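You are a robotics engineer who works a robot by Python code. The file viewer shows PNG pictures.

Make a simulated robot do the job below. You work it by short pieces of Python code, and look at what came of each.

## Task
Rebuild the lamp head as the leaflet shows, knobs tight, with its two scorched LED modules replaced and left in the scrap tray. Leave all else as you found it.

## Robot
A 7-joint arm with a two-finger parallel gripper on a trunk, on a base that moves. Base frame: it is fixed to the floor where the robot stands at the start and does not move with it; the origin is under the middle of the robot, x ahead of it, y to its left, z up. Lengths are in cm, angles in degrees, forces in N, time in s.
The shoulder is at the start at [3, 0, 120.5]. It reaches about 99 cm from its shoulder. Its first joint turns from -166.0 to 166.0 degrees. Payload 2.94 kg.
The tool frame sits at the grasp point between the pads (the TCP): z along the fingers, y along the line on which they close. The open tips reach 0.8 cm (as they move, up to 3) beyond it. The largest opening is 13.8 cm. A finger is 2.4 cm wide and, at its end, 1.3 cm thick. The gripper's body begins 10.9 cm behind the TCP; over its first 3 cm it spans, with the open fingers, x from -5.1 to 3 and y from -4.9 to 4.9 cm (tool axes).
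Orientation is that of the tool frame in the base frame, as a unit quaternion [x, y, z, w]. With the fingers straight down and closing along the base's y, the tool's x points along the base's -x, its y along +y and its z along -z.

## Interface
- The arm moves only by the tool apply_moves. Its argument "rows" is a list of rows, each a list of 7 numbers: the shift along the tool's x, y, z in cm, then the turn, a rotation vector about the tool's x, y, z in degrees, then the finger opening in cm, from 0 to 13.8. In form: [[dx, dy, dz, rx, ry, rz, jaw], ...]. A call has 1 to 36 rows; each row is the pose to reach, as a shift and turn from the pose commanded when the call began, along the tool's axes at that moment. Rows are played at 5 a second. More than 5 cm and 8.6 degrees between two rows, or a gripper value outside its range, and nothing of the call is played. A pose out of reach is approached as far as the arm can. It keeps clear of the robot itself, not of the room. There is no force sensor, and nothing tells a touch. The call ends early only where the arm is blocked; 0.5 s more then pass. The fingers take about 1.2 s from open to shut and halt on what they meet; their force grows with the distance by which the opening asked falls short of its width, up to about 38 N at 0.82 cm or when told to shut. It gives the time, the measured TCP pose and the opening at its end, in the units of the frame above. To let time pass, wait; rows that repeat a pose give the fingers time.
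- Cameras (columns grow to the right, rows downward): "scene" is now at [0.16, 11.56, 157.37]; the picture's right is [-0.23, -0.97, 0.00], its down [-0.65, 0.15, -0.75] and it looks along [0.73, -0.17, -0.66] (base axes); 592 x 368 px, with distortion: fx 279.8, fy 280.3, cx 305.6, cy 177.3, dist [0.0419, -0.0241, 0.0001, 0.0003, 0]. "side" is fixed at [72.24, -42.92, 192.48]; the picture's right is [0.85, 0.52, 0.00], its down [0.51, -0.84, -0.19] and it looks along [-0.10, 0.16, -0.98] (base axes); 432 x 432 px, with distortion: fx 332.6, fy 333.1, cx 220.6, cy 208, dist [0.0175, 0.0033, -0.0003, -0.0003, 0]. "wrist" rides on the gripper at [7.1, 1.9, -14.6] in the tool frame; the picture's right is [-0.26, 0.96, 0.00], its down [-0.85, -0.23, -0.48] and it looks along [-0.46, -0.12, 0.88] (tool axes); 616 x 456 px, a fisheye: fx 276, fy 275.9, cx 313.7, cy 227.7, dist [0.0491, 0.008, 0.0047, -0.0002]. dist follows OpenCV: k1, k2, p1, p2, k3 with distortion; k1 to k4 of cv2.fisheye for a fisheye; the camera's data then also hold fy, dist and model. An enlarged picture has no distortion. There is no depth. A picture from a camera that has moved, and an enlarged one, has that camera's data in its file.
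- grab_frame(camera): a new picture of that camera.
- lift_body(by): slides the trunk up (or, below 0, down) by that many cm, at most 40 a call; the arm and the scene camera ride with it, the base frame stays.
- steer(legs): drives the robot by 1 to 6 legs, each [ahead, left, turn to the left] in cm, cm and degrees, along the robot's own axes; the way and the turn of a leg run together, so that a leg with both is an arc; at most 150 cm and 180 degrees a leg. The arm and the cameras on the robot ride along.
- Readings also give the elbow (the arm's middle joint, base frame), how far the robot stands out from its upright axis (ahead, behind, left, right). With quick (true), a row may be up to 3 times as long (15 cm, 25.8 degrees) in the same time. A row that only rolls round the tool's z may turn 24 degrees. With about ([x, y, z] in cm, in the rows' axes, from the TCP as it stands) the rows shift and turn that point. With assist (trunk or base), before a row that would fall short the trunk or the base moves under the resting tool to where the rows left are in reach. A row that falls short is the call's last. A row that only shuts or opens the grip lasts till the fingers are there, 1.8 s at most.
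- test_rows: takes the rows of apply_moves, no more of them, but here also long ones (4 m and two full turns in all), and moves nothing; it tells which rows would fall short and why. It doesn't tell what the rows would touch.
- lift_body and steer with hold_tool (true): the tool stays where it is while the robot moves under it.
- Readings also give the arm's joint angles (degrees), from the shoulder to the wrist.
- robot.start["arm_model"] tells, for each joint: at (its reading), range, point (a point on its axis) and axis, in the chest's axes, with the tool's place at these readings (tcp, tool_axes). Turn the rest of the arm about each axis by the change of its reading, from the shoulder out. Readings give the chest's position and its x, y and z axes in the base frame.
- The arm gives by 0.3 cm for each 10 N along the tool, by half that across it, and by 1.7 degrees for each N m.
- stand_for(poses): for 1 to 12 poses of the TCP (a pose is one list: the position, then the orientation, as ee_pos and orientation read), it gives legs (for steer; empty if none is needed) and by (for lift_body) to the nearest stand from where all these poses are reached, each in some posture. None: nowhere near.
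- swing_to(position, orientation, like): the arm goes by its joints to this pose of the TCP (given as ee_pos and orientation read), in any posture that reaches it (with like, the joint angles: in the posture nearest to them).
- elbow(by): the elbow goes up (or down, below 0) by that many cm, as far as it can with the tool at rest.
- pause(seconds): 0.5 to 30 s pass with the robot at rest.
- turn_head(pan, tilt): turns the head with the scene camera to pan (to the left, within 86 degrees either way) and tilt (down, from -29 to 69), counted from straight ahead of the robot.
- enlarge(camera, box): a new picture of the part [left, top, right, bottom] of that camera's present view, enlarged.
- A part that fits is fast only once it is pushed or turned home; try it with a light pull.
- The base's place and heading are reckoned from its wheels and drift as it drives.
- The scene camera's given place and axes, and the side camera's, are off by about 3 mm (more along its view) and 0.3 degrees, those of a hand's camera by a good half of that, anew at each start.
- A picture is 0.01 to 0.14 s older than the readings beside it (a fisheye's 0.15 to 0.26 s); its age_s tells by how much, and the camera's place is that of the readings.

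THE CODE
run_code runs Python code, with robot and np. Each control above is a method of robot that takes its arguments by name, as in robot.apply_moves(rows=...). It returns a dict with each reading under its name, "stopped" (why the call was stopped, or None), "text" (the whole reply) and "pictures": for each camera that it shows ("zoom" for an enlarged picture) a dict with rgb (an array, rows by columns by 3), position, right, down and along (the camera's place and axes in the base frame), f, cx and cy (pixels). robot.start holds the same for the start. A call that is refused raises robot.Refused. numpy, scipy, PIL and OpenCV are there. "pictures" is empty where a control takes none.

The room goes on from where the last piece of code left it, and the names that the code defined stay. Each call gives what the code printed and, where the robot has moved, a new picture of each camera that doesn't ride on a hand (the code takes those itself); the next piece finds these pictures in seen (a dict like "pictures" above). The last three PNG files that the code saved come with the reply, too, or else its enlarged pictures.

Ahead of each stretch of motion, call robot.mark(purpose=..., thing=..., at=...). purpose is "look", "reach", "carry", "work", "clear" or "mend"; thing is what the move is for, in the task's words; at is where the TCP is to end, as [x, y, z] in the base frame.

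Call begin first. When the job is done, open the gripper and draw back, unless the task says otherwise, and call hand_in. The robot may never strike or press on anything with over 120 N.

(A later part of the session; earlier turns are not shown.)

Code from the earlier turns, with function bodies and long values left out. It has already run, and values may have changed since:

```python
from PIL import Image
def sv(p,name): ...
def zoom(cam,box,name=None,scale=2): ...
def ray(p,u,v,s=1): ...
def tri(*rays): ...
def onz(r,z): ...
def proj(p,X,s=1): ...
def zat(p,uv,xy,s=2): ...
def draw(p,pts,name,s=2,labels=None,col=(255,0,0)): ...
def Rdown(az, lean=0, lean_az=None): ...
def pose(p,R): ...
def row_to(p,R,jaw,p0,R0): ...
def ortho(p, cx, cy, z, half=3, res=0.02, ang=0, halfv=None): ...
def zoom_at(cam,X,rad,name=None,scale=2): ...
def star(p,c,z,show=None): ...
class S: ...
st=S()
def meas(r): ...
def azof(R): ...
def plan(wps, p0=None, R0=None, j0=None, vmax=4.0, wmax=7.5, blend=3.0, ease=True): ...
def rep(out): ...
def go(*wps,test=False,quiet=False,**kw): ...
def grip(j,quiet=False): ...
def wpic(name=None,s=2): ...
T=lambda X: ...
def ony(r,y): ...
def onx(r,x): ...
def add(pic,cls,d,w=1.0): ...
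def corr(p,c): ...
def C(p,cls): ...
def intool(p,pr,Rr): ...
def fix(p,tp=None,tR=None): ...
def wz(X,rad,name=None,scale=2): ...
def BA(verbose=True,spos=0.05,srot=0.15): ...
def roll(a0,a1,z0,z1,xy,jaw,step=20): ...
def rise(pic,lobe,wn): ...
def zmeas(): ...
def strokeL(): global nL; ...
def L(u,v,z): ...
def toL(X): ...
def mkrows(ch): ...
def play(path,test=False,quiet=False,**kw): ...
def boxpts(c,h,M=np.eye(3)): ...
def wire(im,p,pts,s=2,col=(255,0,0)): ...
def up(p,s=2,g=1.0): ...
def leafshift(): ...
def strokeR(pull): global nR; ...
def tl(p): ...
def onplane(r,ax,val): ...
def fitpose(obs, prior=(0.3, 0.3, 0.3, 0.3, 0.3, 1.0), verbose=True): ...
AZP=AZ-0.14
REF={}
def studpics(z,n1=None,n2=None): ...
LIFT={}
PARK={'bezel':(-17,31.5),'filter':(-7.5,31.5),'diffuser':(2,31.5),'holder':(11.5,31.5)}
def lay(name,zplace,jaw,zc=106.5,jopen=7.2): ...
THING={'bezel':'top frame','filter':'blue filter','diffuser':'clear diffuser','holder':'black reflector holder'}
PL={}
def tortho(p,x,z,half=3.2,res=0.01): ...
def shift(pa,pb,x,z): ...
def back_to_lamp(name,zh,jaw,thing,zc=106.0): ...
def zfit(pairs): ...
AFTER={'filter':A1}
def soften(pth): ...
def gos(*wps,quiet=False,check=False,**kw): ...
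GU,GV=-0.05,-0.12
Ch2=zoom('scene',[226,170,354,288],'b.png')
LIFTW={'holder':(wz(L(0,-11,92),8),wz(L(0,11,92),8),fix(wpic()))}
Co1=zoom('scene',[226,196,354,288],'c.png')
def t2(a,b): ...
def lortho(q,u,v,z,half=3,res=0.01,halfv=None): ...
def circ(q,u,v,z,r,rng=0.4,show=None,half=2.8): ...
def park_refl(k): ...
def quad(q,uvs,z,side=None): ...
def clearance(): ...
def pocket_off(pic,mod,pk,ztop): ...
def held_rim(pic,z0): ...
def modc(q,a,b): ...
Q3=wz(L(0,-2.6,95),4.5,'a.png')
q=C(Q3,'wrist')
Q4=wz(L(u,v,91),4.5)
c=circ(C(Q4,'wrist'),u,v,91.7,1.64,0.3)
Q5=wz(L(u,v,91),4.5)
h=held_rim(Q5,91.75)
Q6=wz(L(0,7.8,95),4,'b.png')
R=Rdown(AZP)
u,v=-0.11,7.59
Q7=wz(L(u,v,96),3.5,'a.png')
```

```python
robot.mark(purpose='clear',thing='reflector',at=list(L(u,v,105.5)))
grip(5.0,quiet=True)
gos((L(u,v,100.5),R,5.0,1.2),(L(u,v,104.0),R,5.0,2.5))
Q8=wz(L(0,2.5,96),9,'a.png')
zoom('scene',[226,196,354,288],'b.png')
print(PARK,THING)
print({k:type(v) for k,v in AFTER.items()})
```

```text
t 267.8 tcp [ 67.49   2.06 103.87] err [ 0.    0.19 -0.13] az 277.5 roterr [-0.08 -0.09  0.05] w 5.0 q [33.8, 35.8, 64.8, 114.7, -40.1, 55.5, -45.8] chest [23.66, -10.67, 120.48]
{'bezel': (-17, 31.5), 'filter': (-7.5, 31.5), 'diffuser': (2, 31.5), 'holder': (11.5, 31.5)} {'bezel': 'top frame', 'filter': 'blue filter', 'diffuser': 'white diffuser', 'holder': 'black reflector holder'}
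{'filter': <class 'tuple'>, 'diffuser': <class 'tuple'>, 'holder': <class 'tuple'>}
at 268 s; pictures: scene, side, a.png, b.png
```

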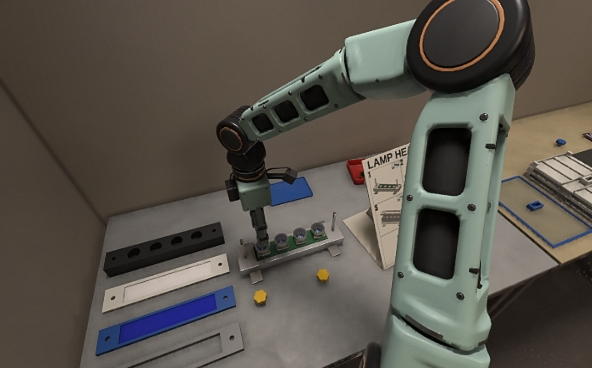

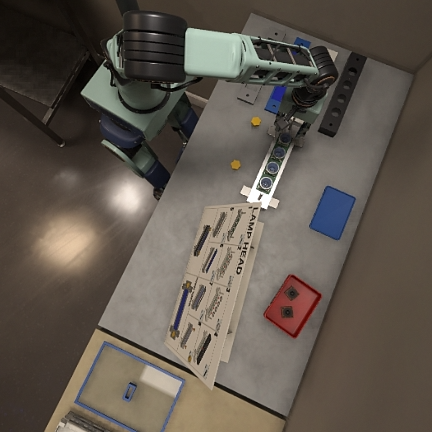

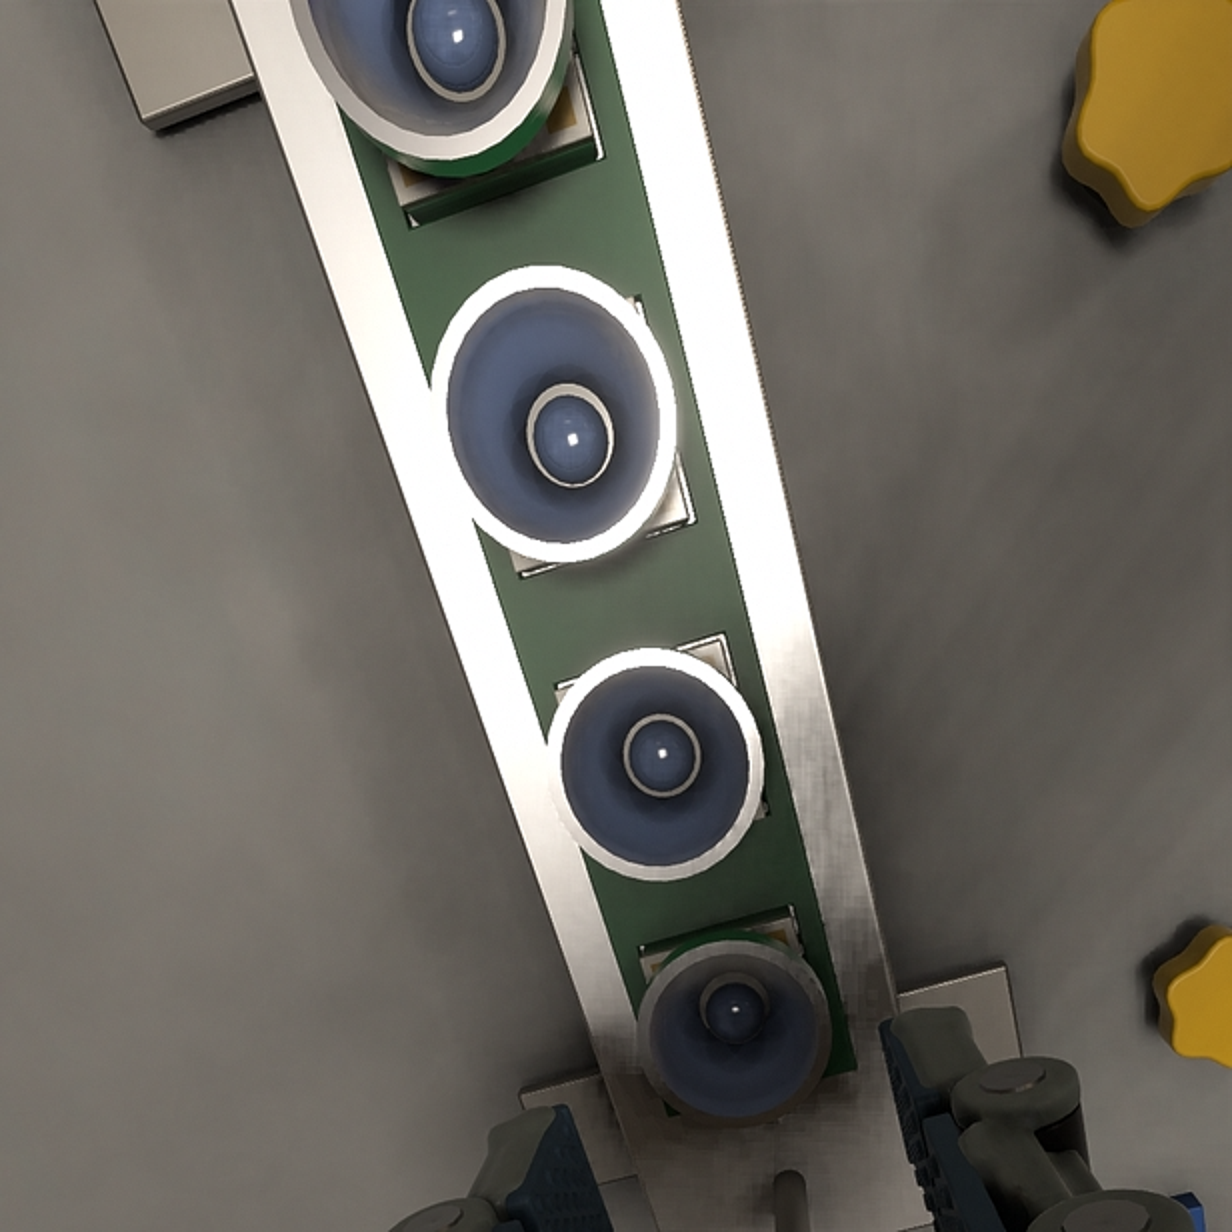

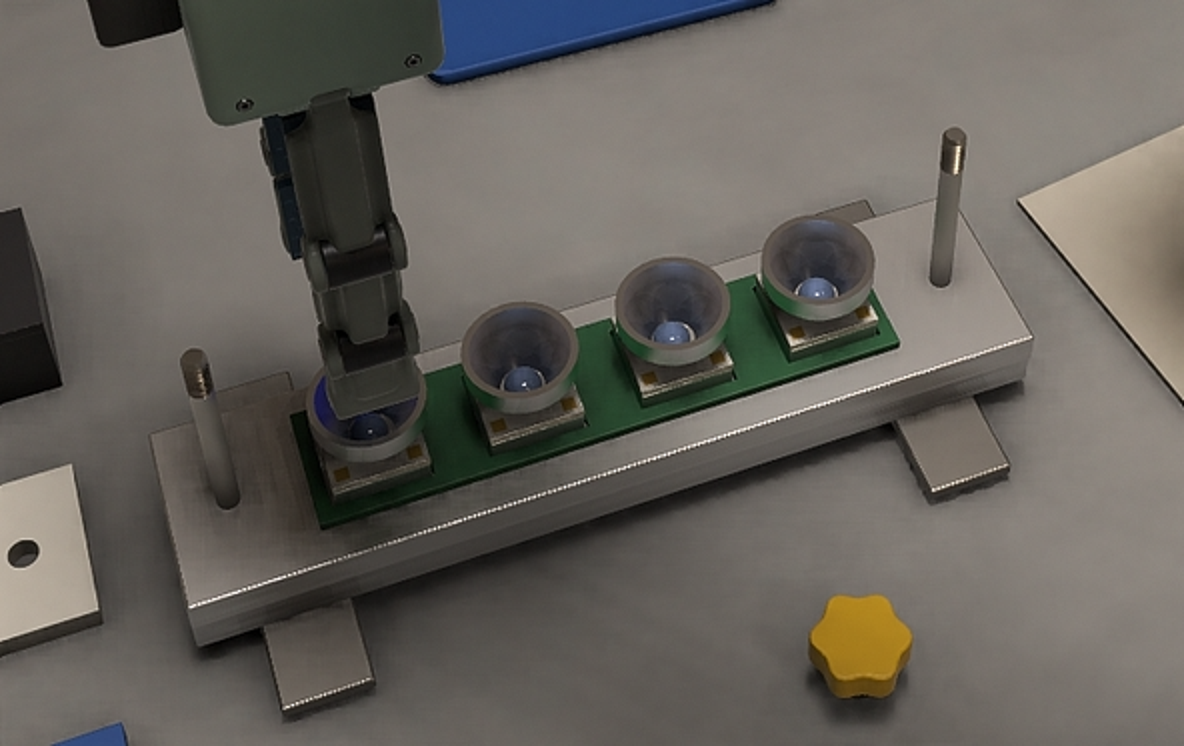

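```python
q=C(Q8,'wrist')
for vv in (7.6,2.5,-2.6):
    print(circ(q,-0.05,vv,96.4,1.88,0.3))
for k in ('REF','LIFT','PL','AFTER'):
    d=globals()[k]
    for n in d:
        x=d[n]; x=x[0] if isinstance(x,tuple) else x
        print(k,n,toL(x['tool'][0]))
```

```text
[-0.02  7.49  1.9 ]
[-0.01  2.43  1.92]
[-0.01 -2.83  1.92]
REF bezel [ -0.15  -0.11 101.9 ]
REF filter [ -0.05  -0.12 101.1 ]
REF diffuser [ -0.06  -0.12 100.12]
REF holder [-0.05 -0.12 98.9 ]
LIFT bezel [ -0.15  -0.11 104.6 ]
LIFT filter [ -0.05  -0.12 104.7 ]
LIFT diffuser [ -0.06  -0.12 104.7 ]
LIFT holder [ -0.05  -0.12 107.06]
PL bezel [-17.    31.5   93.35]
PL filter [-7.5  31.5  93.18]
PL diffuser [ 2.  31.5 93. ]
PL holder [11.5 31.5 95.4]
AFTER filter [-7.5  31.5  93.18]
AFTER diffuser [ 2.  31.5 93. ]
AFTER holder [11.5 31.5 95.4]
at 268 s; pictures: none, as the robot has not moved
```

```python
pics=[k for k,vv in globals().items() if isinstance(vv,dict) and 'rgb' in vv]
for k in pics:
    p=globals()[k]; print(k,p['rgb'].shape,np.round(p['position'],1),np.round(p['f']), np.round(toL(p['tool'][0]),2) if 'tool' in p else '')
```

```text
Zs0 (432, 432, 3) [ 72.2 -42.9 192.5] 1311.0 
Zc0 (373, 592, 3) [  0.2  11.6 157.4] 1496.0 
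Zs1 (432, 432, 3) [ 72.2 -42.9 192.5] 2058.0 
Zc1 (373, 592, 3) [  0.2  11.6 157.4] 2759.0 
Zs2 (432, 432, 3) [ 72.2 -42.9 192.5] 1800.0 
S0 (432, 432, 3) [ 72.2 -42.9 192.5] 333.0 
C0 (368, 592, 3) [  0.2  11.6 157.4] 280.0 
Zh (432, 432, 3) [ 72.2 -42.9 192.5] 907.0 
Zh2 (373, 592, 3) [  0.2  11.6 157.4] 530.0 
x (616, 616, 3) [ 74.9  19.8 110. ] 1004.0 [11.5 31.5 95.4]
Zc3 (373, 592, 3) [ 23.7   1.  157.4] 1145.0 
w (456, 616, 3) [ 51.7 -33.  138.7] 276.0 
W1 (456, 616, 3) [ 51.7 -33.  138.7] 276.0 
Zs3 (432, 432, 3) [ 72.2 -42.9 192.5] 1108.0 
p (432, 432, 3) [ 72.2 -42.9 192.5] 1108.0 
zsL (432, 432, 3) [ 72.2 -42.9 192.5] 4004.0 
zsR (432, 432, 3) [ 72.2 -42.9 192.5] 3779.0 
zcL (373, 592, 3) [ 23.7   1.  157.4] 2388.0 
zcR (373, 592, 3) [ 23.7   1.  157.4] 2683.0 
W2 (456, 616, 3) [ 74.1   9.5 123.2] 276.0 
Zc4 (373, 592, 3) [ 23.7   1.  157.4] 964.0 
Zs4 (432, 432, 3) [ 72.2 -42.9 192.5] 1303.0 
Fw (616, 616, 3) [ 74.1   9.5 123.2] 1099.0 
Fc (373, 592, 3) [ 23.7   1.  157.4] 2144.0 
Fs (432, 432, 3) [ 72.2 -42.9 192.5] 3438.0 
Gw1 (616, 616, 3) [ 74.1   9.5 123.2] 760.0 
Gw2 (616, 616, 3) [ 74.1   9.5 123.2] 407.0 
Gw3 (616, 616, 3) [ 74.1   9.5 123.2] 948.0 
Wk0 (616, 616, 3) [ 73.7   9.6 118.4] 1015.0 [ -0.01  12.48 103.8 ]
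Wk1 (616, 616, 3) [ 71.3  12.6 118.4] 1008.0 [ -0.01  12.48 103.82]
Ck1 (373, 592, 3) [ 23.7   1.  157.4] 1145.0 
pic (616, 616, 3) [ 73.7   9.6 119. ] 761.0 [ -0.01  12.48 104.35]
q (616, 616, 3) [ 66.5  -5.7 118.8] 598.0 [ -0.11   7.59 104.  ]
Wk2 (616, 616, 3) [ 59.7   7.6 118.5] 751.0 [ -0.01  12.48 103.88]
Wk3 (616, 616, 3) [ 72.8   2.3 118.6] 751.0 [ -0.01  12.48 103.96]
Ck3 (373, 592, 3) [ 23.8   0.9 157.4] 2443.0 
Wk4 (616, 616, 3) [ 73.7   9.6 118.8] 750.0 [ -0.01  12.48 104.25]
Ck4 (373, 592, 3) [ 23.8   1.  157.4] 2443.0 
Ck4b (373, 592, 3) [ 23.8   1.  157.4] 1145.0 
Wk5 (616, 616, 3) [ 59.7   7.6 118.8] 763.0 [ -0.01  12.48 104.25]
Ck5 (373, 592, 3) [ 23.8   1.  157.4] 2443.0 
Wk6 (616, 616, 3) [ 73.7   9.6 119. ] 761.0 [ -0.01  12.48 104.35]
Ck6 (373, 592, 3) [ 23.8   1.  157.4] 2388.0 
Ck6b (373, 592, 3) [ 23.8   1.  157.4] 1145.0 
Zs6 (432, 432, 3) [ 72.2 -42.9 192.5] 1311.0 
Wk7 (616, 616, 3) [ 73.7   9.6 119. ] 761.0 [ -0.01  12.48 104.35]
Wk8 (616, 616, 3) [ 73.7   9.6 119. ] 767.0 [ -0.01  12.48 104.4 ]
Ck8 (373, 592, 3) [ 23.8   1.  157.4] 2339.0 
Ck9 (373, 592, 3) [ 23.7   1.  157.3] 2339.0 
Ck10 (373, 592, 3) [ 23.7   1.  157.3] 2339.0 
Hs1 (432, 432, 3) [ 72.2 -42.9 192.5] 1450.0 
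Hc1 (373, 592, 3) [ 23.7   1.  157.3] 936.0 
Ck11 (373, 592, 3) [ 23.7   1.  157.4] 2215.0 
Hs2 (432, 432, 3) [ 72.2 -42.9 192.5] 1685.0 
Hc2 (373, 592, 3) [ 23.7   1.  157.4] 903.0 
Ls (432, 432, 3) [ 72.2 -42.9 192.5] 3266.0 
Lc (373, 592, 3) [ 23.7   1.  157.4] 2438.0 
W1f (456, 616, 3) [ 51.7 -33.  138.6] 276.0 [-13.5  -27.65 124.02]
Wr0 (616, 616, 3) [ 77.  -15.2 121.1] 1121.0 [  0.01 -12.48 106.5 ]
Cr0 (373, 592, 3) [ 23.7   1.  157.4] 1081.0 
Wp0 (616, 616, 3) [ 77.  -15.2 121.1] 1728.0 [  0.01 -12.48 106.5 ]
Wr1 (616, 616, 3) [ 77.  -15.3 118.6] 758.0 [ -0.05 -12.65 104.  ]
Cr1 (373, 592, 3) [ 23.8   1.  157.4] 1360.0 
Sr1 (432, 432, 3) [ 72.2 -42.9 192.5] 1892.0 
Cr2 (373, 592, 3) [ 23.7   1.  157.4] 1496.0 
Sr2 (432, 432, 3) [ 72.2 -42.9 192.5] 2083.0 
Cr3 (373, 592, 3) [ 23.7   1.  157.4] 3382.0 
Wb0 (456, 616, 3) [ 67.7 -13.  119.1] 276.0 [  0.   -0.1 104.5]
Cb0 (373, 592, 3) [ 23.7   1.  157.4] 1145.0 
Wb1 (616, 616, 3) [ 67.7 -13.  119.1] 717.0 [  0.   -0.1 104.5]
SR0 (616, 616, 3) [ 67.7 -13.  119.1] 1191.0 [  0.   -0.1 104.5]
SL0 (616, 616, 3) [ 67.7 -13.  119.1] 2073.0 [  0.   -0.1 104.5]
cb (373, 592, 3) [ 23.7   0.8 157.5] 975.0 
Cb1 (373, 592, 3) [ 23.7   1.  157.4] 975.0 
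Sb (432, 432, 3) [ 72.2 -42.9 192.5] 1300.0 
Cf0 (373, 592, 3) [ 23.7   1.  157.4] 1145.0 
a0 (616, 616, 3) [ 67.6 -13.3 119.3] 1191.0 [  0.   -0.1 104.5]
b0 (616, 616, 3) [ 67.6 -13.3 119.3] 2073.0 [  0.   -0.1 104.5]
Cf1 (373, 592, 3) [ 23.7   1.  157.4] 975.0 
Cd0 (373, 592, 3) [ 23.7   1.  157.4] 1145.0 
Cd1 (373, 592, 3) [ 23.7   1.  157.4] 975.0 
Wh0 (616, 616, 3) [ 67.6 -13.  116.6] 538.0 [ -0.06  -0.12 102.  ]
Ch0 (373, 592, 3) [ 23.7   1.  157.4] 1145.0 
Ch1 (373, 592, 3) [ 23.7   1.  157.4] 975.0 
Ch2 (373, 592, 3) [ 23.7   1.  157.4] 892.0 
So1 (432, 432, 3) [ 72.2 -42.9 192.5] 3060.0 
So2 (432, 432, 3) [ 72.2 -42.9 192.5] 3055.0 
Co1 (373, 592, 3) [ 23.7   1.  157.4] 1145.0 
Co2 (373, 592, 3) [ 23.7   1.  157.4] 2847.0 
s1 (432, 432, 3) [ 71.7 -42.7 192.3] 3060.0 
c2 (373, 592, 3) [ 23.7   0.8 157.4] 2847.0 
s2 (432, 432, 3) [ 71.7 -42.7 192.3] 3055.0 
M0 (616, 616, 3) [ 66.6  -5.3 115.6] 1413.0 [ -0.08   7.68 101.  ]
M1 (616, 616, 3) [ 66.6  -5.3 115.6] 795.0 [ -0.08   7.68 101.  ]
q0 (616, 616, 3) [ 66.5  -5.6 115.8] 1413.0 [ -0.08   7.68 101.  ]
q1 (616, 616, 3) [ 66.5  -5.6 115.8] 795.0 [ -0.08   7.68 101.  ]
M2 (616, 616, 3) [ 66.6  -5.4 112.9] 1277.0 [-0.04  7.6  98.3 ]
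M2b (616, 616, 3) [ 66.6  -5.4 112.9] 689.0 [-0.04  7.6  98.3 ]
M3 (616, 616, 3) [ 66.6  -5.4 114.2] 1336.0 [-0.04  7.6  99.6 ]
Cm (373, 592, 3) [ 23.7   1.  157.3] 1645.0 
M4 (616, 616, 3) [ 67.9 -15.6 112.9] 1266.0 [-0.1  -2.72 98.3 ]
M4b (616, 616, 3) [ 67.9 -15.6 112.9] 1012.0 [-0.1  -2.72 98.3 ]
M5 (616, 616, 3) [ 67.9 -15.6 112.9] 1266.0 [-0.1  -2.72 98.3 ]
M6 (616, 616, 3) [ 66.6  -5.3 112.8] 1486.0 [-0.05  7.65 98.2 ]
M6b (616, 616, 3) [ 66.6  -5.3 112.8] 686.0 [-0.05  7.65 98.2 ]
M7 (616, 616, 3) [ 66.5  -5.3 111.4] 1408.0 [-0.13  7.65 96.85]
M8 (616, 616, 3) [ 66.5  -5.3 112.8] 1470.0 [-0.13  7.65 98.2 ]
zs (432, 432, 3) [ 71.7 -42.7 192.3] 1800.0 
T0 (616, 616, 3) [ 82.9 -31.6 111.8] 757.0 [ 19.38 -34.2   99.5 ]
T1 (432, 432, 3) [ 72.2 -42.9 192.5] 1429.0 
P1 (432, 432, 3) [ 72.2 -42.9 192.5] 5158.0 
T2 (616, 616, 3) [ 82.9 -31.6 106.6] 1145.0 [ 19.38 -34.2   94.35]
S1 (616, 616, 3) [ 86.8  -4.9 110.4] 1348.0 [24.95 -4.37 95.8 ]
S1b (616, 616, 3) [ 86.8  -4.9 110.4] 1097.0 [24.95 -4.37 95.8 ]
qa (616, 616, 3) [ 86.6  -4.8 110.6] 1348.0 [24.95 -4.37 95.8 ]
qb (616, 616, 3) [ 86.6  -4.8 110.6] 1097.0 [24.95 -4.37 95.8 ]
Cs (373, 592, 3) [ 23.7   1.  157.5] 2906.0 
Ss (432, 432, 3) [ 72.2 -42.9 192.5] 3359.0 
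S2 (616, 616, 3) [ 86.9  -5.  108.5] 1407.0 [25.1  -4.46 93.87]
S3 (616, 616, 3) [ 66.6  -5.3 112.8] 1483.0 [-0.1   7.65 98.2 ]
S4 (616, 616, 3) [ 66.6  -5.3 111.4] 1408.0 [-0.06  7.68 96.75]
S5 (616, 616, 3) [ 66.6  -5.3 111. ] 1408.0 [-0.06  7.68 96.44]
C5 (373, 592, 3) [ 23.6   0.9 157.4] 3294.0 
S6 (616, 616, 3) [ 66.6  -5.3 111.6] 1408.0 [-0.06  7.68 97.05]
C6 (373, 592, 3) [ 23.7   1.  157.4] 3294.0 
S7 (616, 616, 3) [ 66.6  -5.3 111.4] 1407.0 [-0.06  7.68 96.8 ]
M9 (616, 616, 3) [ 67.9 -15.6 112.8] 1484.0 [-0.12 -2.73 98.2 ]
Tz (432, 432, 3) [ 72.2 -42.9 192.5] 2254.0 
M10 (616, 616, 3) [ 68.  -15.6 111.5] 1396.0 [-0.02 -2.75 96.87]
T3 (616, 616, 3) [ 87.4 -34.  111.3] 726.0 [ 19.69 -39.49  98.5 ]
S8 (616, 616, 3) [ 86.8  -6.3 110.4] 1204.0 [21.46 -9.48 95.8 ]
Tz2 (432, 432, 3) [ 72.2 -42.9 192.5] 2254.0 
S9 (616, 616, 3) [ 68.  -15.6 112.8] 1475.0 [-0.06 -2.72 98.2 ]
S10 (616, 616, 3) [ 67.9 -15.7 111.3] 1396.0 [-0.09 -2.8  96.7 ]
S11 (616, 616, 3) [ 67.9 -15.7 111.4] 1384.0 [-0.09 -2.8  96.78]
Q0 (616, 616, 3) [ 78.9 -14.2 108.4] 1234.0 [10.99 -2.74 93.78]
Sm (432, 432, 3) [ 72.2 -42.9 192.5] 2661.0 
Q1 (616, 616, 3) [ 78.9 -14.2 108.4] 1236.0 [10.99 -2.74 93.78]
Q2 (616, 616, 3) [ 67.9 -15.6 114.1] 1494.0 [-0.09 -2.74 99.5 ]
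Q3 (616, 616, 3) [ 67.9 -15.6 113. ] 1273.0 [-0.08 -2.75 98.4 ]
Q4 (616, 616, 3) [ 77.6  -3.9 108.3] 1222.0 [11.    7.64 93.72]
Q5 (616, 616, 3) [ 77.6  -3.9 108.3] 1222.0 [11.    7.64 93.72]
Q6 (616, 616, 3) [ 66.6  -5.4 114.1] 1512.0 [-0.07  7.63 99.5 ]
Q7 (616, 616, 3) [ 66.6  -5.4 113. ] 1565.0 [-0.11  7.59 98.37]
Q8 (616, 616, 3) [ 66.6  -5.4 118.6] 598.0 [ -0.11   7.59 104.  ]
at 268 s; pictures: none, as the robot has not moved
```

```python
Cnow=zoom('scene',[226,196,354,288],None) if False else zoom('scene',[226,196,354,288],'c.png')
a=lortho(C(Co1,'scene'),0,0,96.4,3.0,0.02,halfv=11); b=lortho(C(Cnow,'scene'),0,0,96.4,3.0,0.02,halfv=11)
Image.fromarray(np.clip(np.vstack([a,b,128+(a.astype(float)-b)*1.5]),0,255).astype(np.uint8)).save('a.png')
for pic in (Co1,Cnow):
    print([np.round(circ(C(pic,'scene'),-0.05,vv,96.4,1.88,0.3),2).tolist() for vv in (7.6,2.5,-2.7,-7.8)])
Snow=zoom('side',[250,130,295,200],'b.png')
```

```text
[[0.04, 7.83, 1.89], [0.04, 2.66, 1.87], [-0.02, -2.88, 1.86], [-0.21, -7.5, 1.82]]
[[0.04, 7.68, 1.9], [0.04, 2.63, 1.89], [0.05, -2.6, 1.89], [0.05, -7.75, 1.89]]
at 268 s; pictures: c.png, a.png, b.png
```

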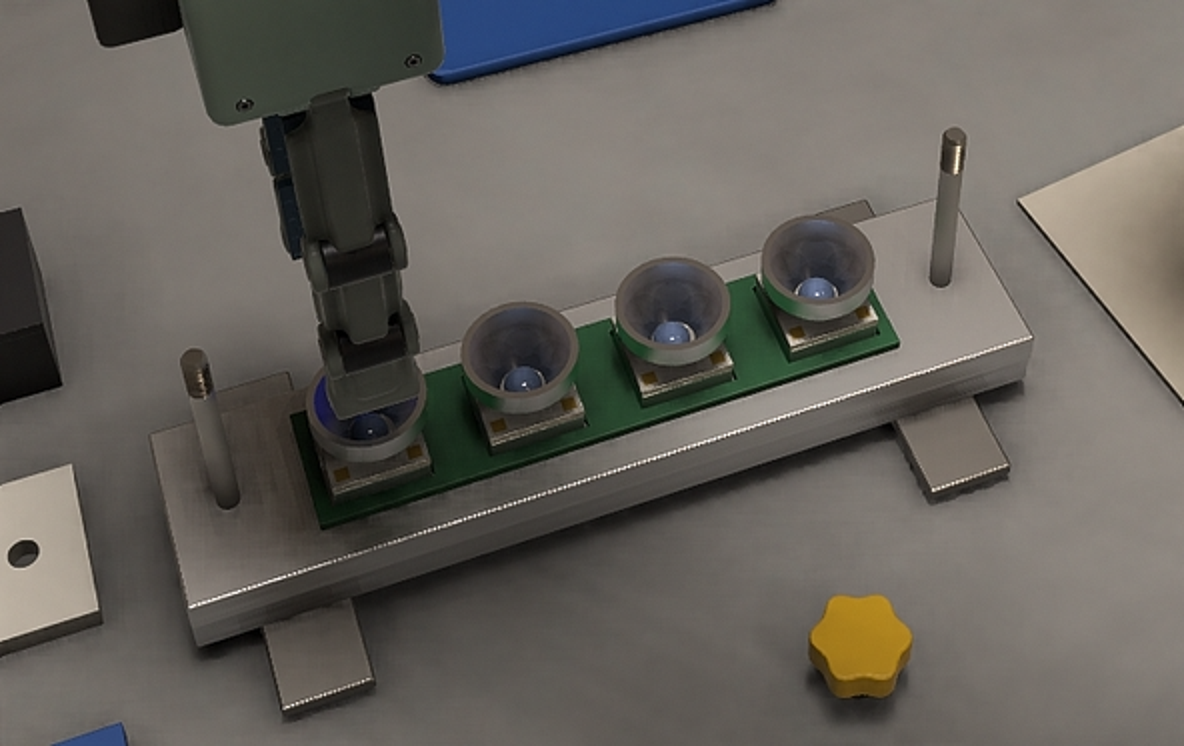

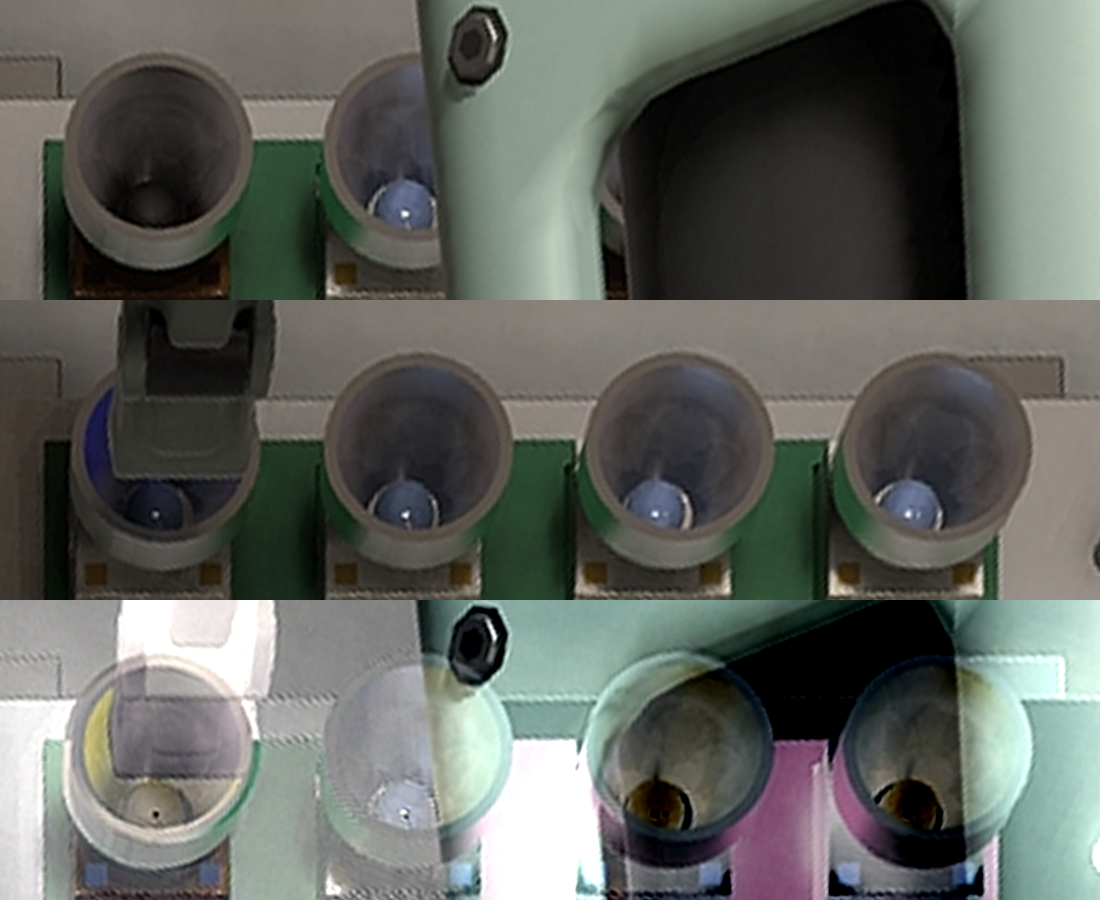

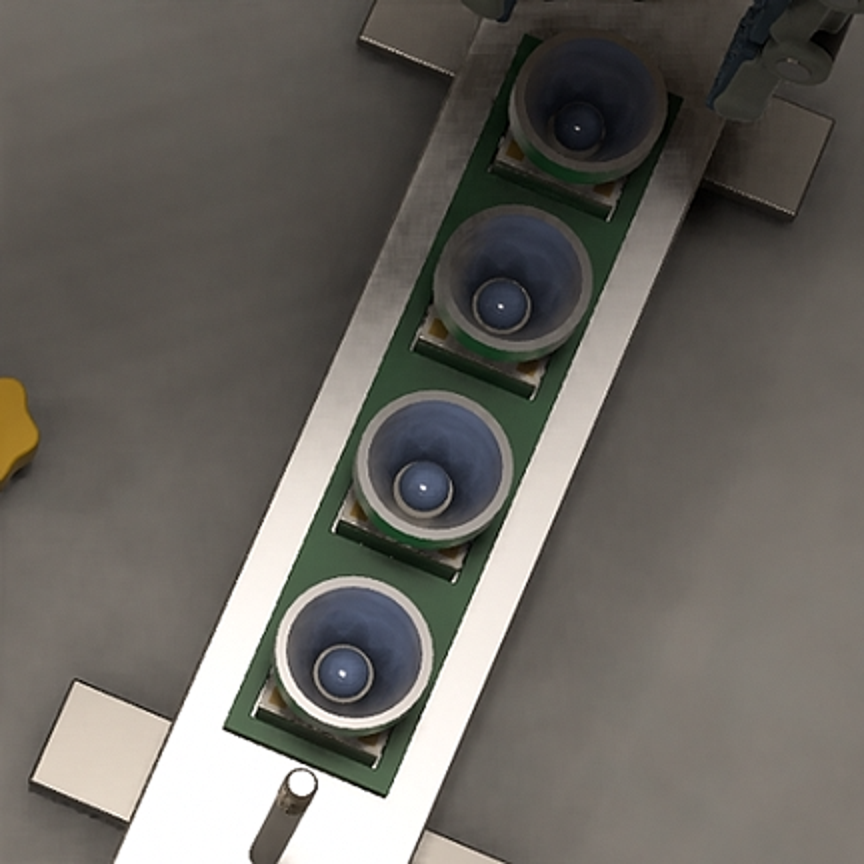

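```python
def fetch(name,z,jopen,zc=105.5,du=0,dv=0):
    u,v=PARK[name]; u+=du; v+=dv; R=Rdown(AZP); c=toL(st.p)
    robot.mark(purpose='reach',thing=THING[name],at=list(L(u,v,z)))
    wp=[]
    if c[2]<zc-0.1: wp.append((L(c[0],c[1]+0.5,zc),R,None,2.5))
    wp+=[(L(c[0]+(u-c[0])*0.55,18,zc+0.3),R,jopen,4.0),(L(u,v,z+5.0),R,jopen,4.0),(L(u,v,z+0.4),R,jopen,1.8),(L(u,v,z),R,jopen,0.4)]
    gos(*wp,check=True,blend=3.0)
fetch('holder',95.4,7.0)
G=studpics(93.5,'a.png','b.png')
for zt in (1.9,):
    print(shift(AFTER['holder'][0],G[0],12.5,zt),shift(AFTER['holder'][1],G[1],-12.5,zt))
    print(shift(PL['holder'][0],G[0],12.5,zt),shift(PL['holder'][1],G[1],-12.5,zt))
    print(shift(REF['holder'][0],G[0],12.5,2.0),shift(REF['holder'][1],G[1],-12.5,2.0))
```

```text
every row is in reach
t 270.6 tcp [75.94 27.24 95.44] err [0.08 0.14 0.04] az 277.2 roterr [ 0.09 -0.08 -0.19] w 7.02 q [-11.9, 64.1, 49.9, 69.7, -48.5, 66.8, -34.0] chest [23.53, -10.38, 120.53]
[ 0.04 -0.06  0.99] [0.01 0.1  0.92]
[ 0.05 -0.04  0.99] [ 0.01 -1.23  0.85]
[ 0.09 -0.06  0.48] [-0.01  1.53  0.73]
at 271 s; pictures: scene, side, a.png, b.png
```

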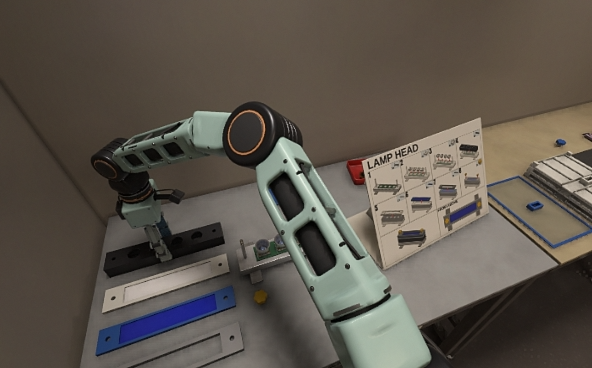

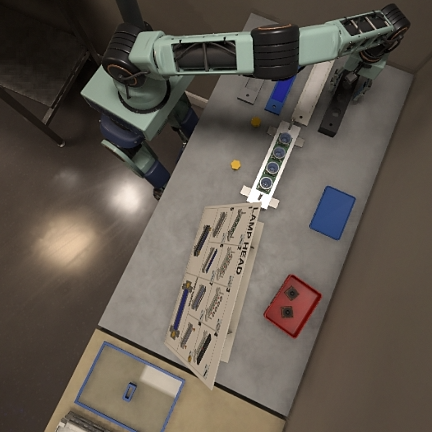

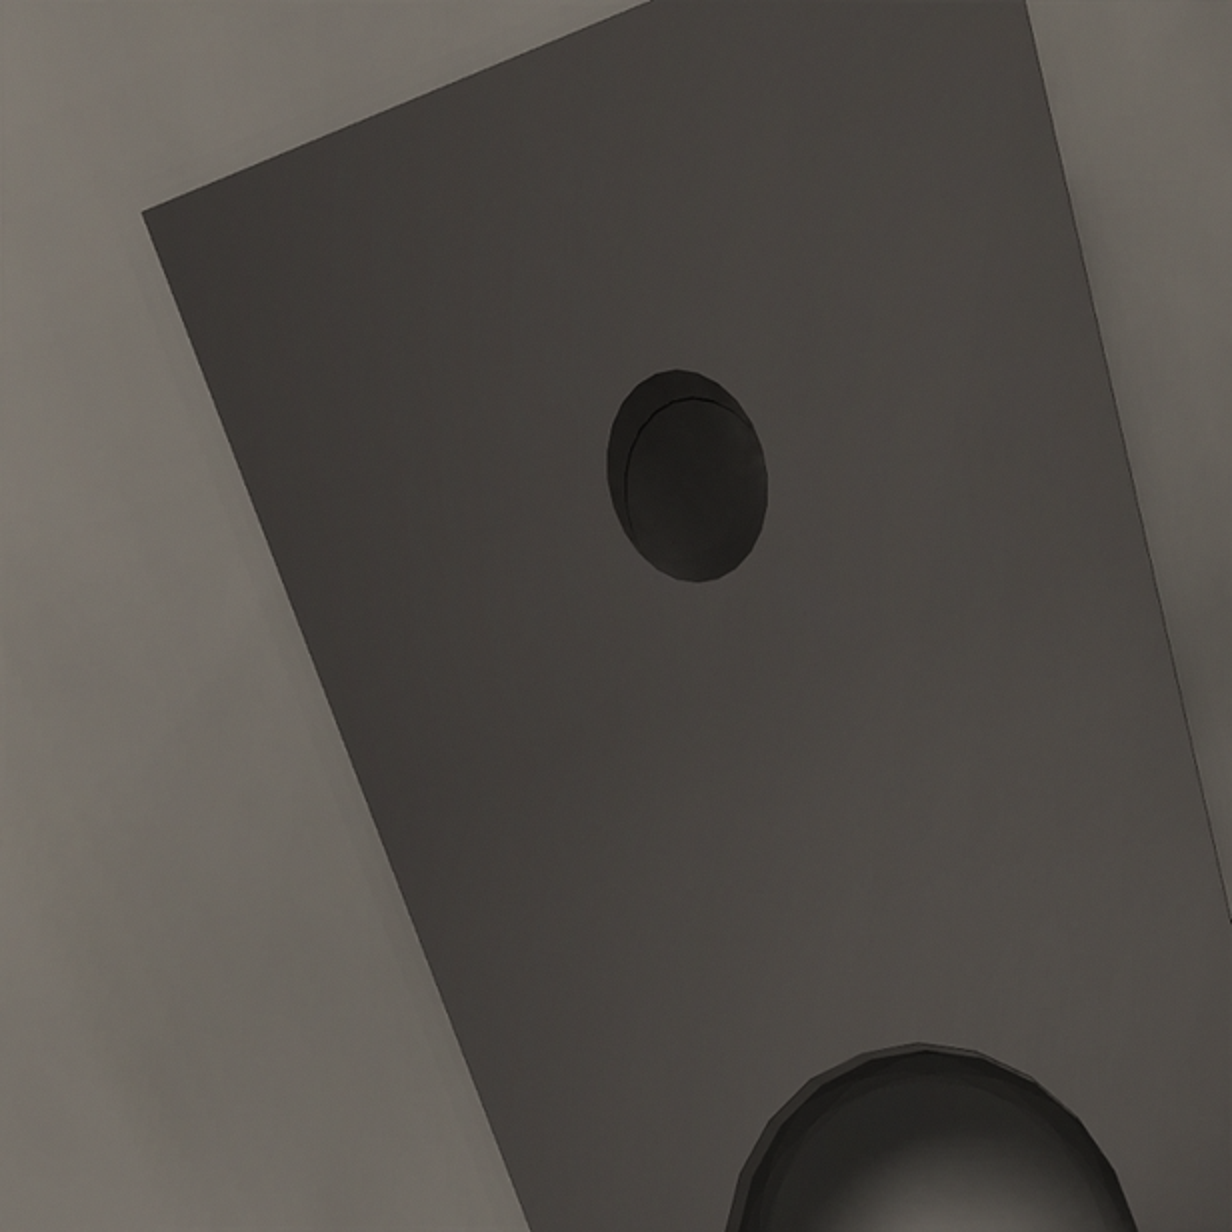

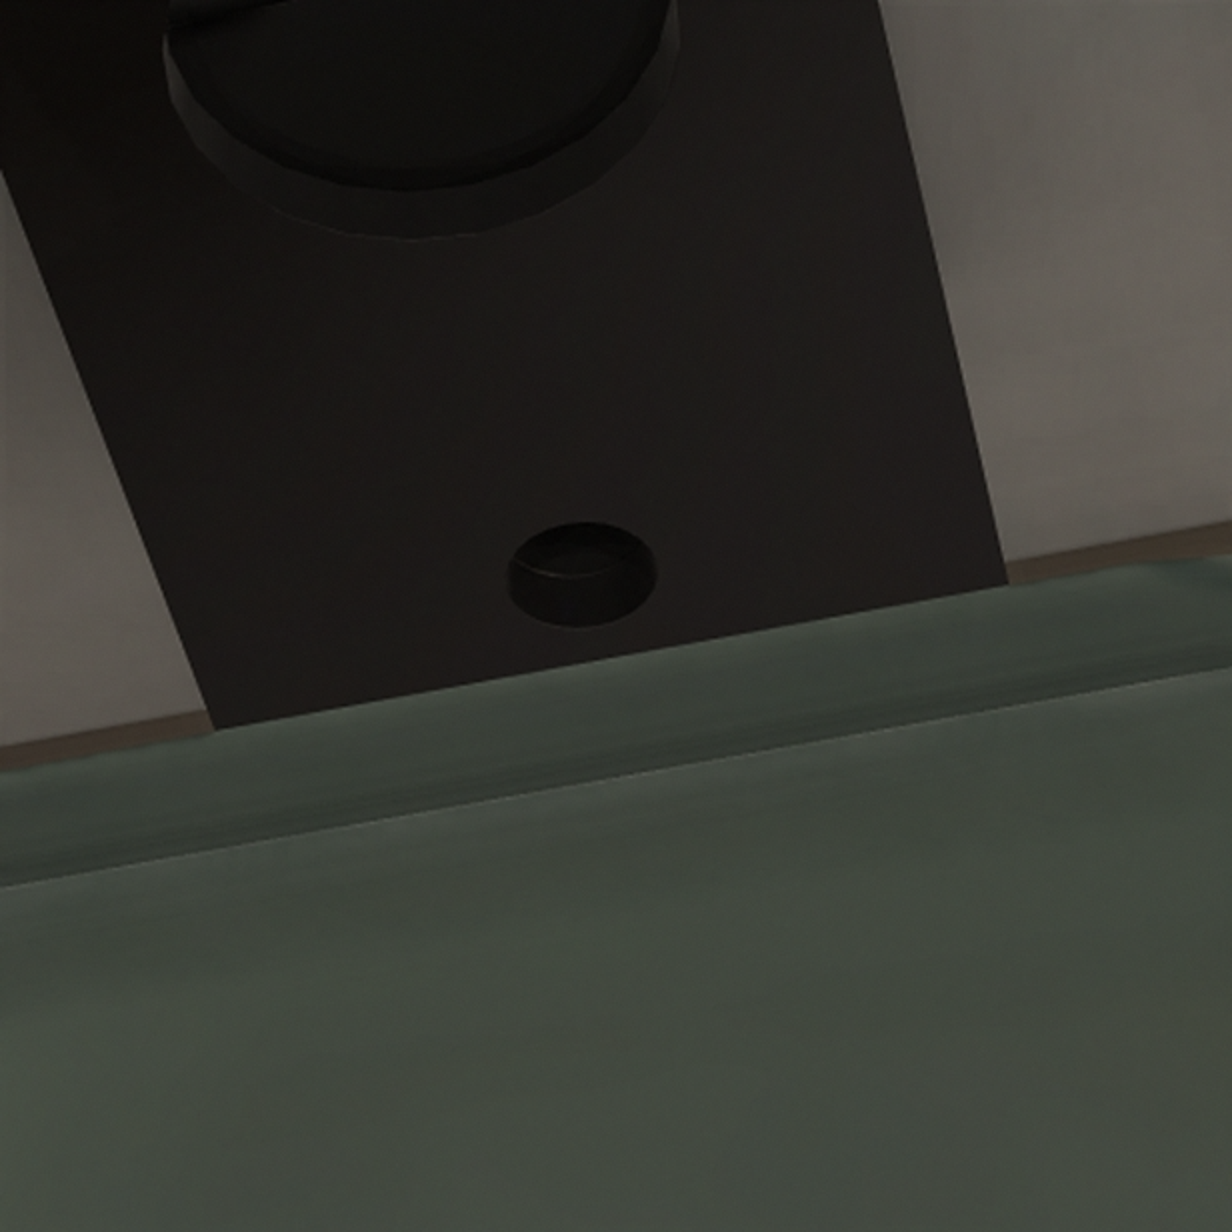

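```python
def bring(name,jaw,zc,zh,u1=GU,v1=GV):
    c=toL(st.p); R=Rdown(AZP)
    robot.mark(purpose='carry',thing=THING[name],at=list(L(u1,v1,zh)))
    gos((L(c[0],c[1],c[2]+1.0),R,jaw,0.8),(L(c[0]*0.9,c[1],zc),R,jaw,3.0),(L(u1,v1,zc),R,jaw,3.5),(L(u1,v1,zh+0.35),R,jaw,1.0),(L(u1,v1,zh),R,jaw,0.35),check=True,blend=2.5)
grip(4.5)
G2=studpics(93.5)
print(shift(PL['holder'][0],G2[0],12.5,1.9),shift(PL['holder'][1],G2[1],-12.5,1.9))
bring('holder',4.5,108.8,107.06)
H=studpics(105.06,'a.png','b.png')
print(shift(LIFT['holder'][0],H[0],12.5,2.0),shift(LIFT['holder'][1],H[1],-12.5,2.0))
print(type(LIFTW['holder']))
```

```text
t 271.4 tcp [75.94 27.23 95.45] err [0.08 0.13 0.05] az 277.2 roterr [ 0.1  -0.24 -0.19] w 5.39 q [-11.8, 64.1, 49.9, 69.8, -48.6, 66.8, -34.0] chest [23.52, -10.38, 120.53]
[ 0.04 -0.08  1.  ] [0.01 0.1  0.88]
every row is in reach
t 275.5 tcp [ 68.62  -5.54 106.92] err [ 0.06  0.23 -0.14] az 277.2 roterr [ 0.09 -0.08 -0.19] w 5.39 q [47.9, 33.2, 69.4, 114.0, -36.9, 58.8, -58.1] chest [23.54, -10.38, 120.56]
[ 0.03 -0.08  0.98] [0.05 0.09 0.83]
<class 'tuple'>
at 276 s; pictures: scene, side, a.png, b.png
```

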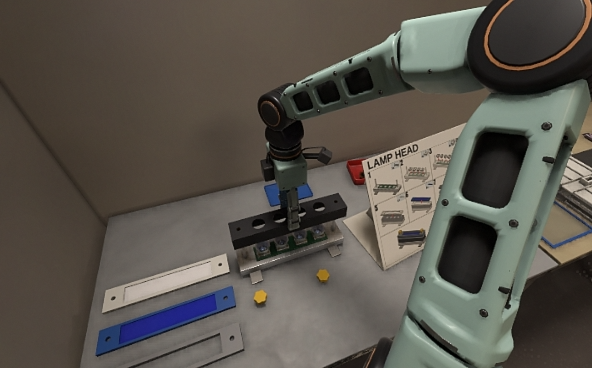

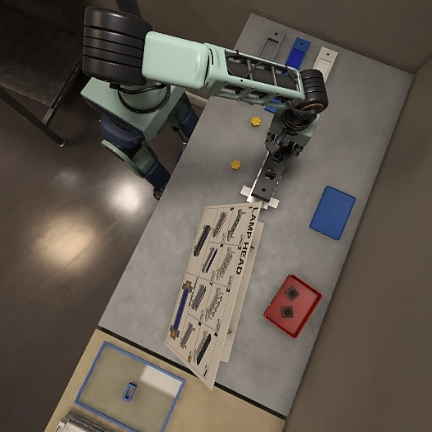

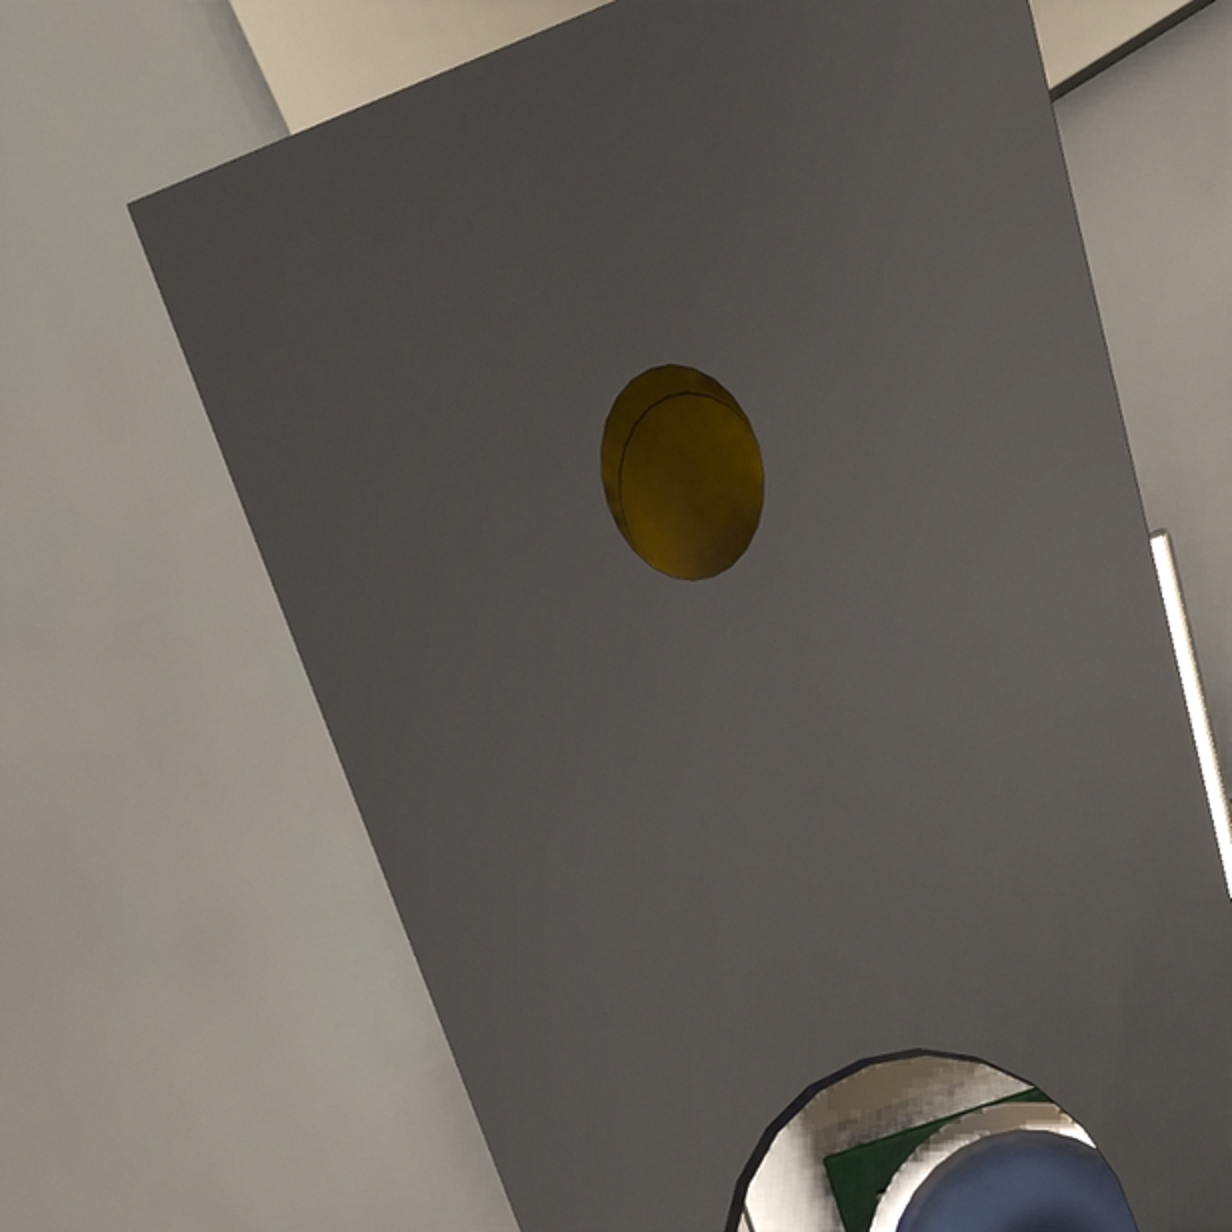

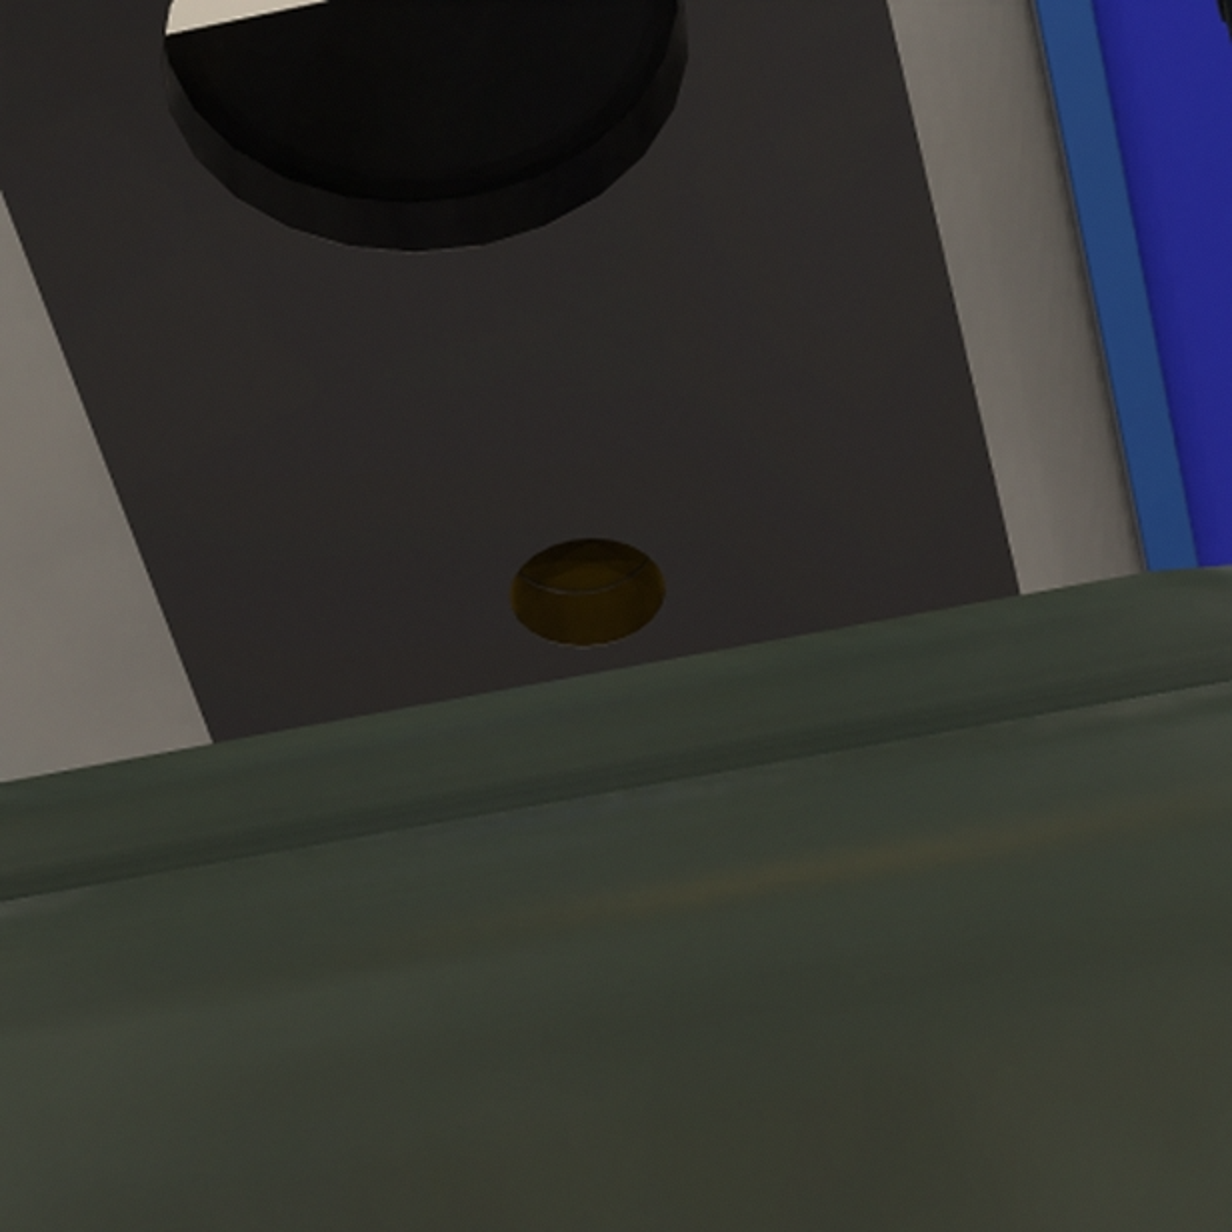

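```python
print([ (p['rgb'].shape,p['f']) for p in LIFTW['holder']])
Image.fromarray(np.hstack([p['rgb'] for p in LIFTW['holder']])).save('a.png')
Cn=zoom('scene',[215,175,360,290],'c.png')
a=lortho(C(Ch2,'scene'),0,0,105.06,5.0,0.025,halfv=16); b=lortho(C(Cn,'scene'),0,0,105.06,5.0,0.025,halfv=16)
Image.fromarray(np.clip(np.vstack([a*1.5,b*1.5,128+(a.astype(float)-b)*3]),0,255).astype(np.uint8)).save('b.png')
```

```text
[((616, 616, 3), 832.1), ((616, 616, 3), 1279.0), ((456, 616, 3), 276.0)]
Traceback (most recent call last):
  File "code89", line 3, in <module>
    Image.fromarray(np.hstack([p['rgb'] for p in LIFTW['holder']])).save('a.png')
                    ~~~~~~~~~^^^^^^^^^^^^^^^^^^^^^^^^^^^^^^^^^^^^^
ValueError: all the input array dimensions except for the concatenation axis must match exactly, but along dimension 0, the array at index 0 has size 616 and the array at index 2 has size 456
at 276 s; pictures: none, as the robot has not moved
```

```python
Image.fromarray(np.hstack([p['rgb'] for p in LIFTW['holder'][:2]])).save('a.png')
for p in LIFTW['holder'][:2]:
    q=C(p,'wrist'); print(toL(onz((q['position'],q['along']),96.4)) if False else (toL(q['position']+q['along']*(96.4-q['position'][2])/q['along'][2])))
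Cn=zoom('scene',[215,175,360,290],'c.png')
a=lortho(C(Ch2,'scene'),0,0,105.06,5.0,0.025,halfv=16); b=lortho(C(Cn,'scene'),0,0,105.06,5.0,0.025,halfv=16)
Image.fromarray(np.clip(np.vstack([a*1.5,b*1.5,128+(a.astype(float)-b)*3]),0,255).astype(np.uint8)).save('b.png')
```

```text
[ 1.51  5.69 96.4 ]
[ 1.51  5.69 96.4 ]
at 276 s; pictures: a.png, c.png, b.png
```

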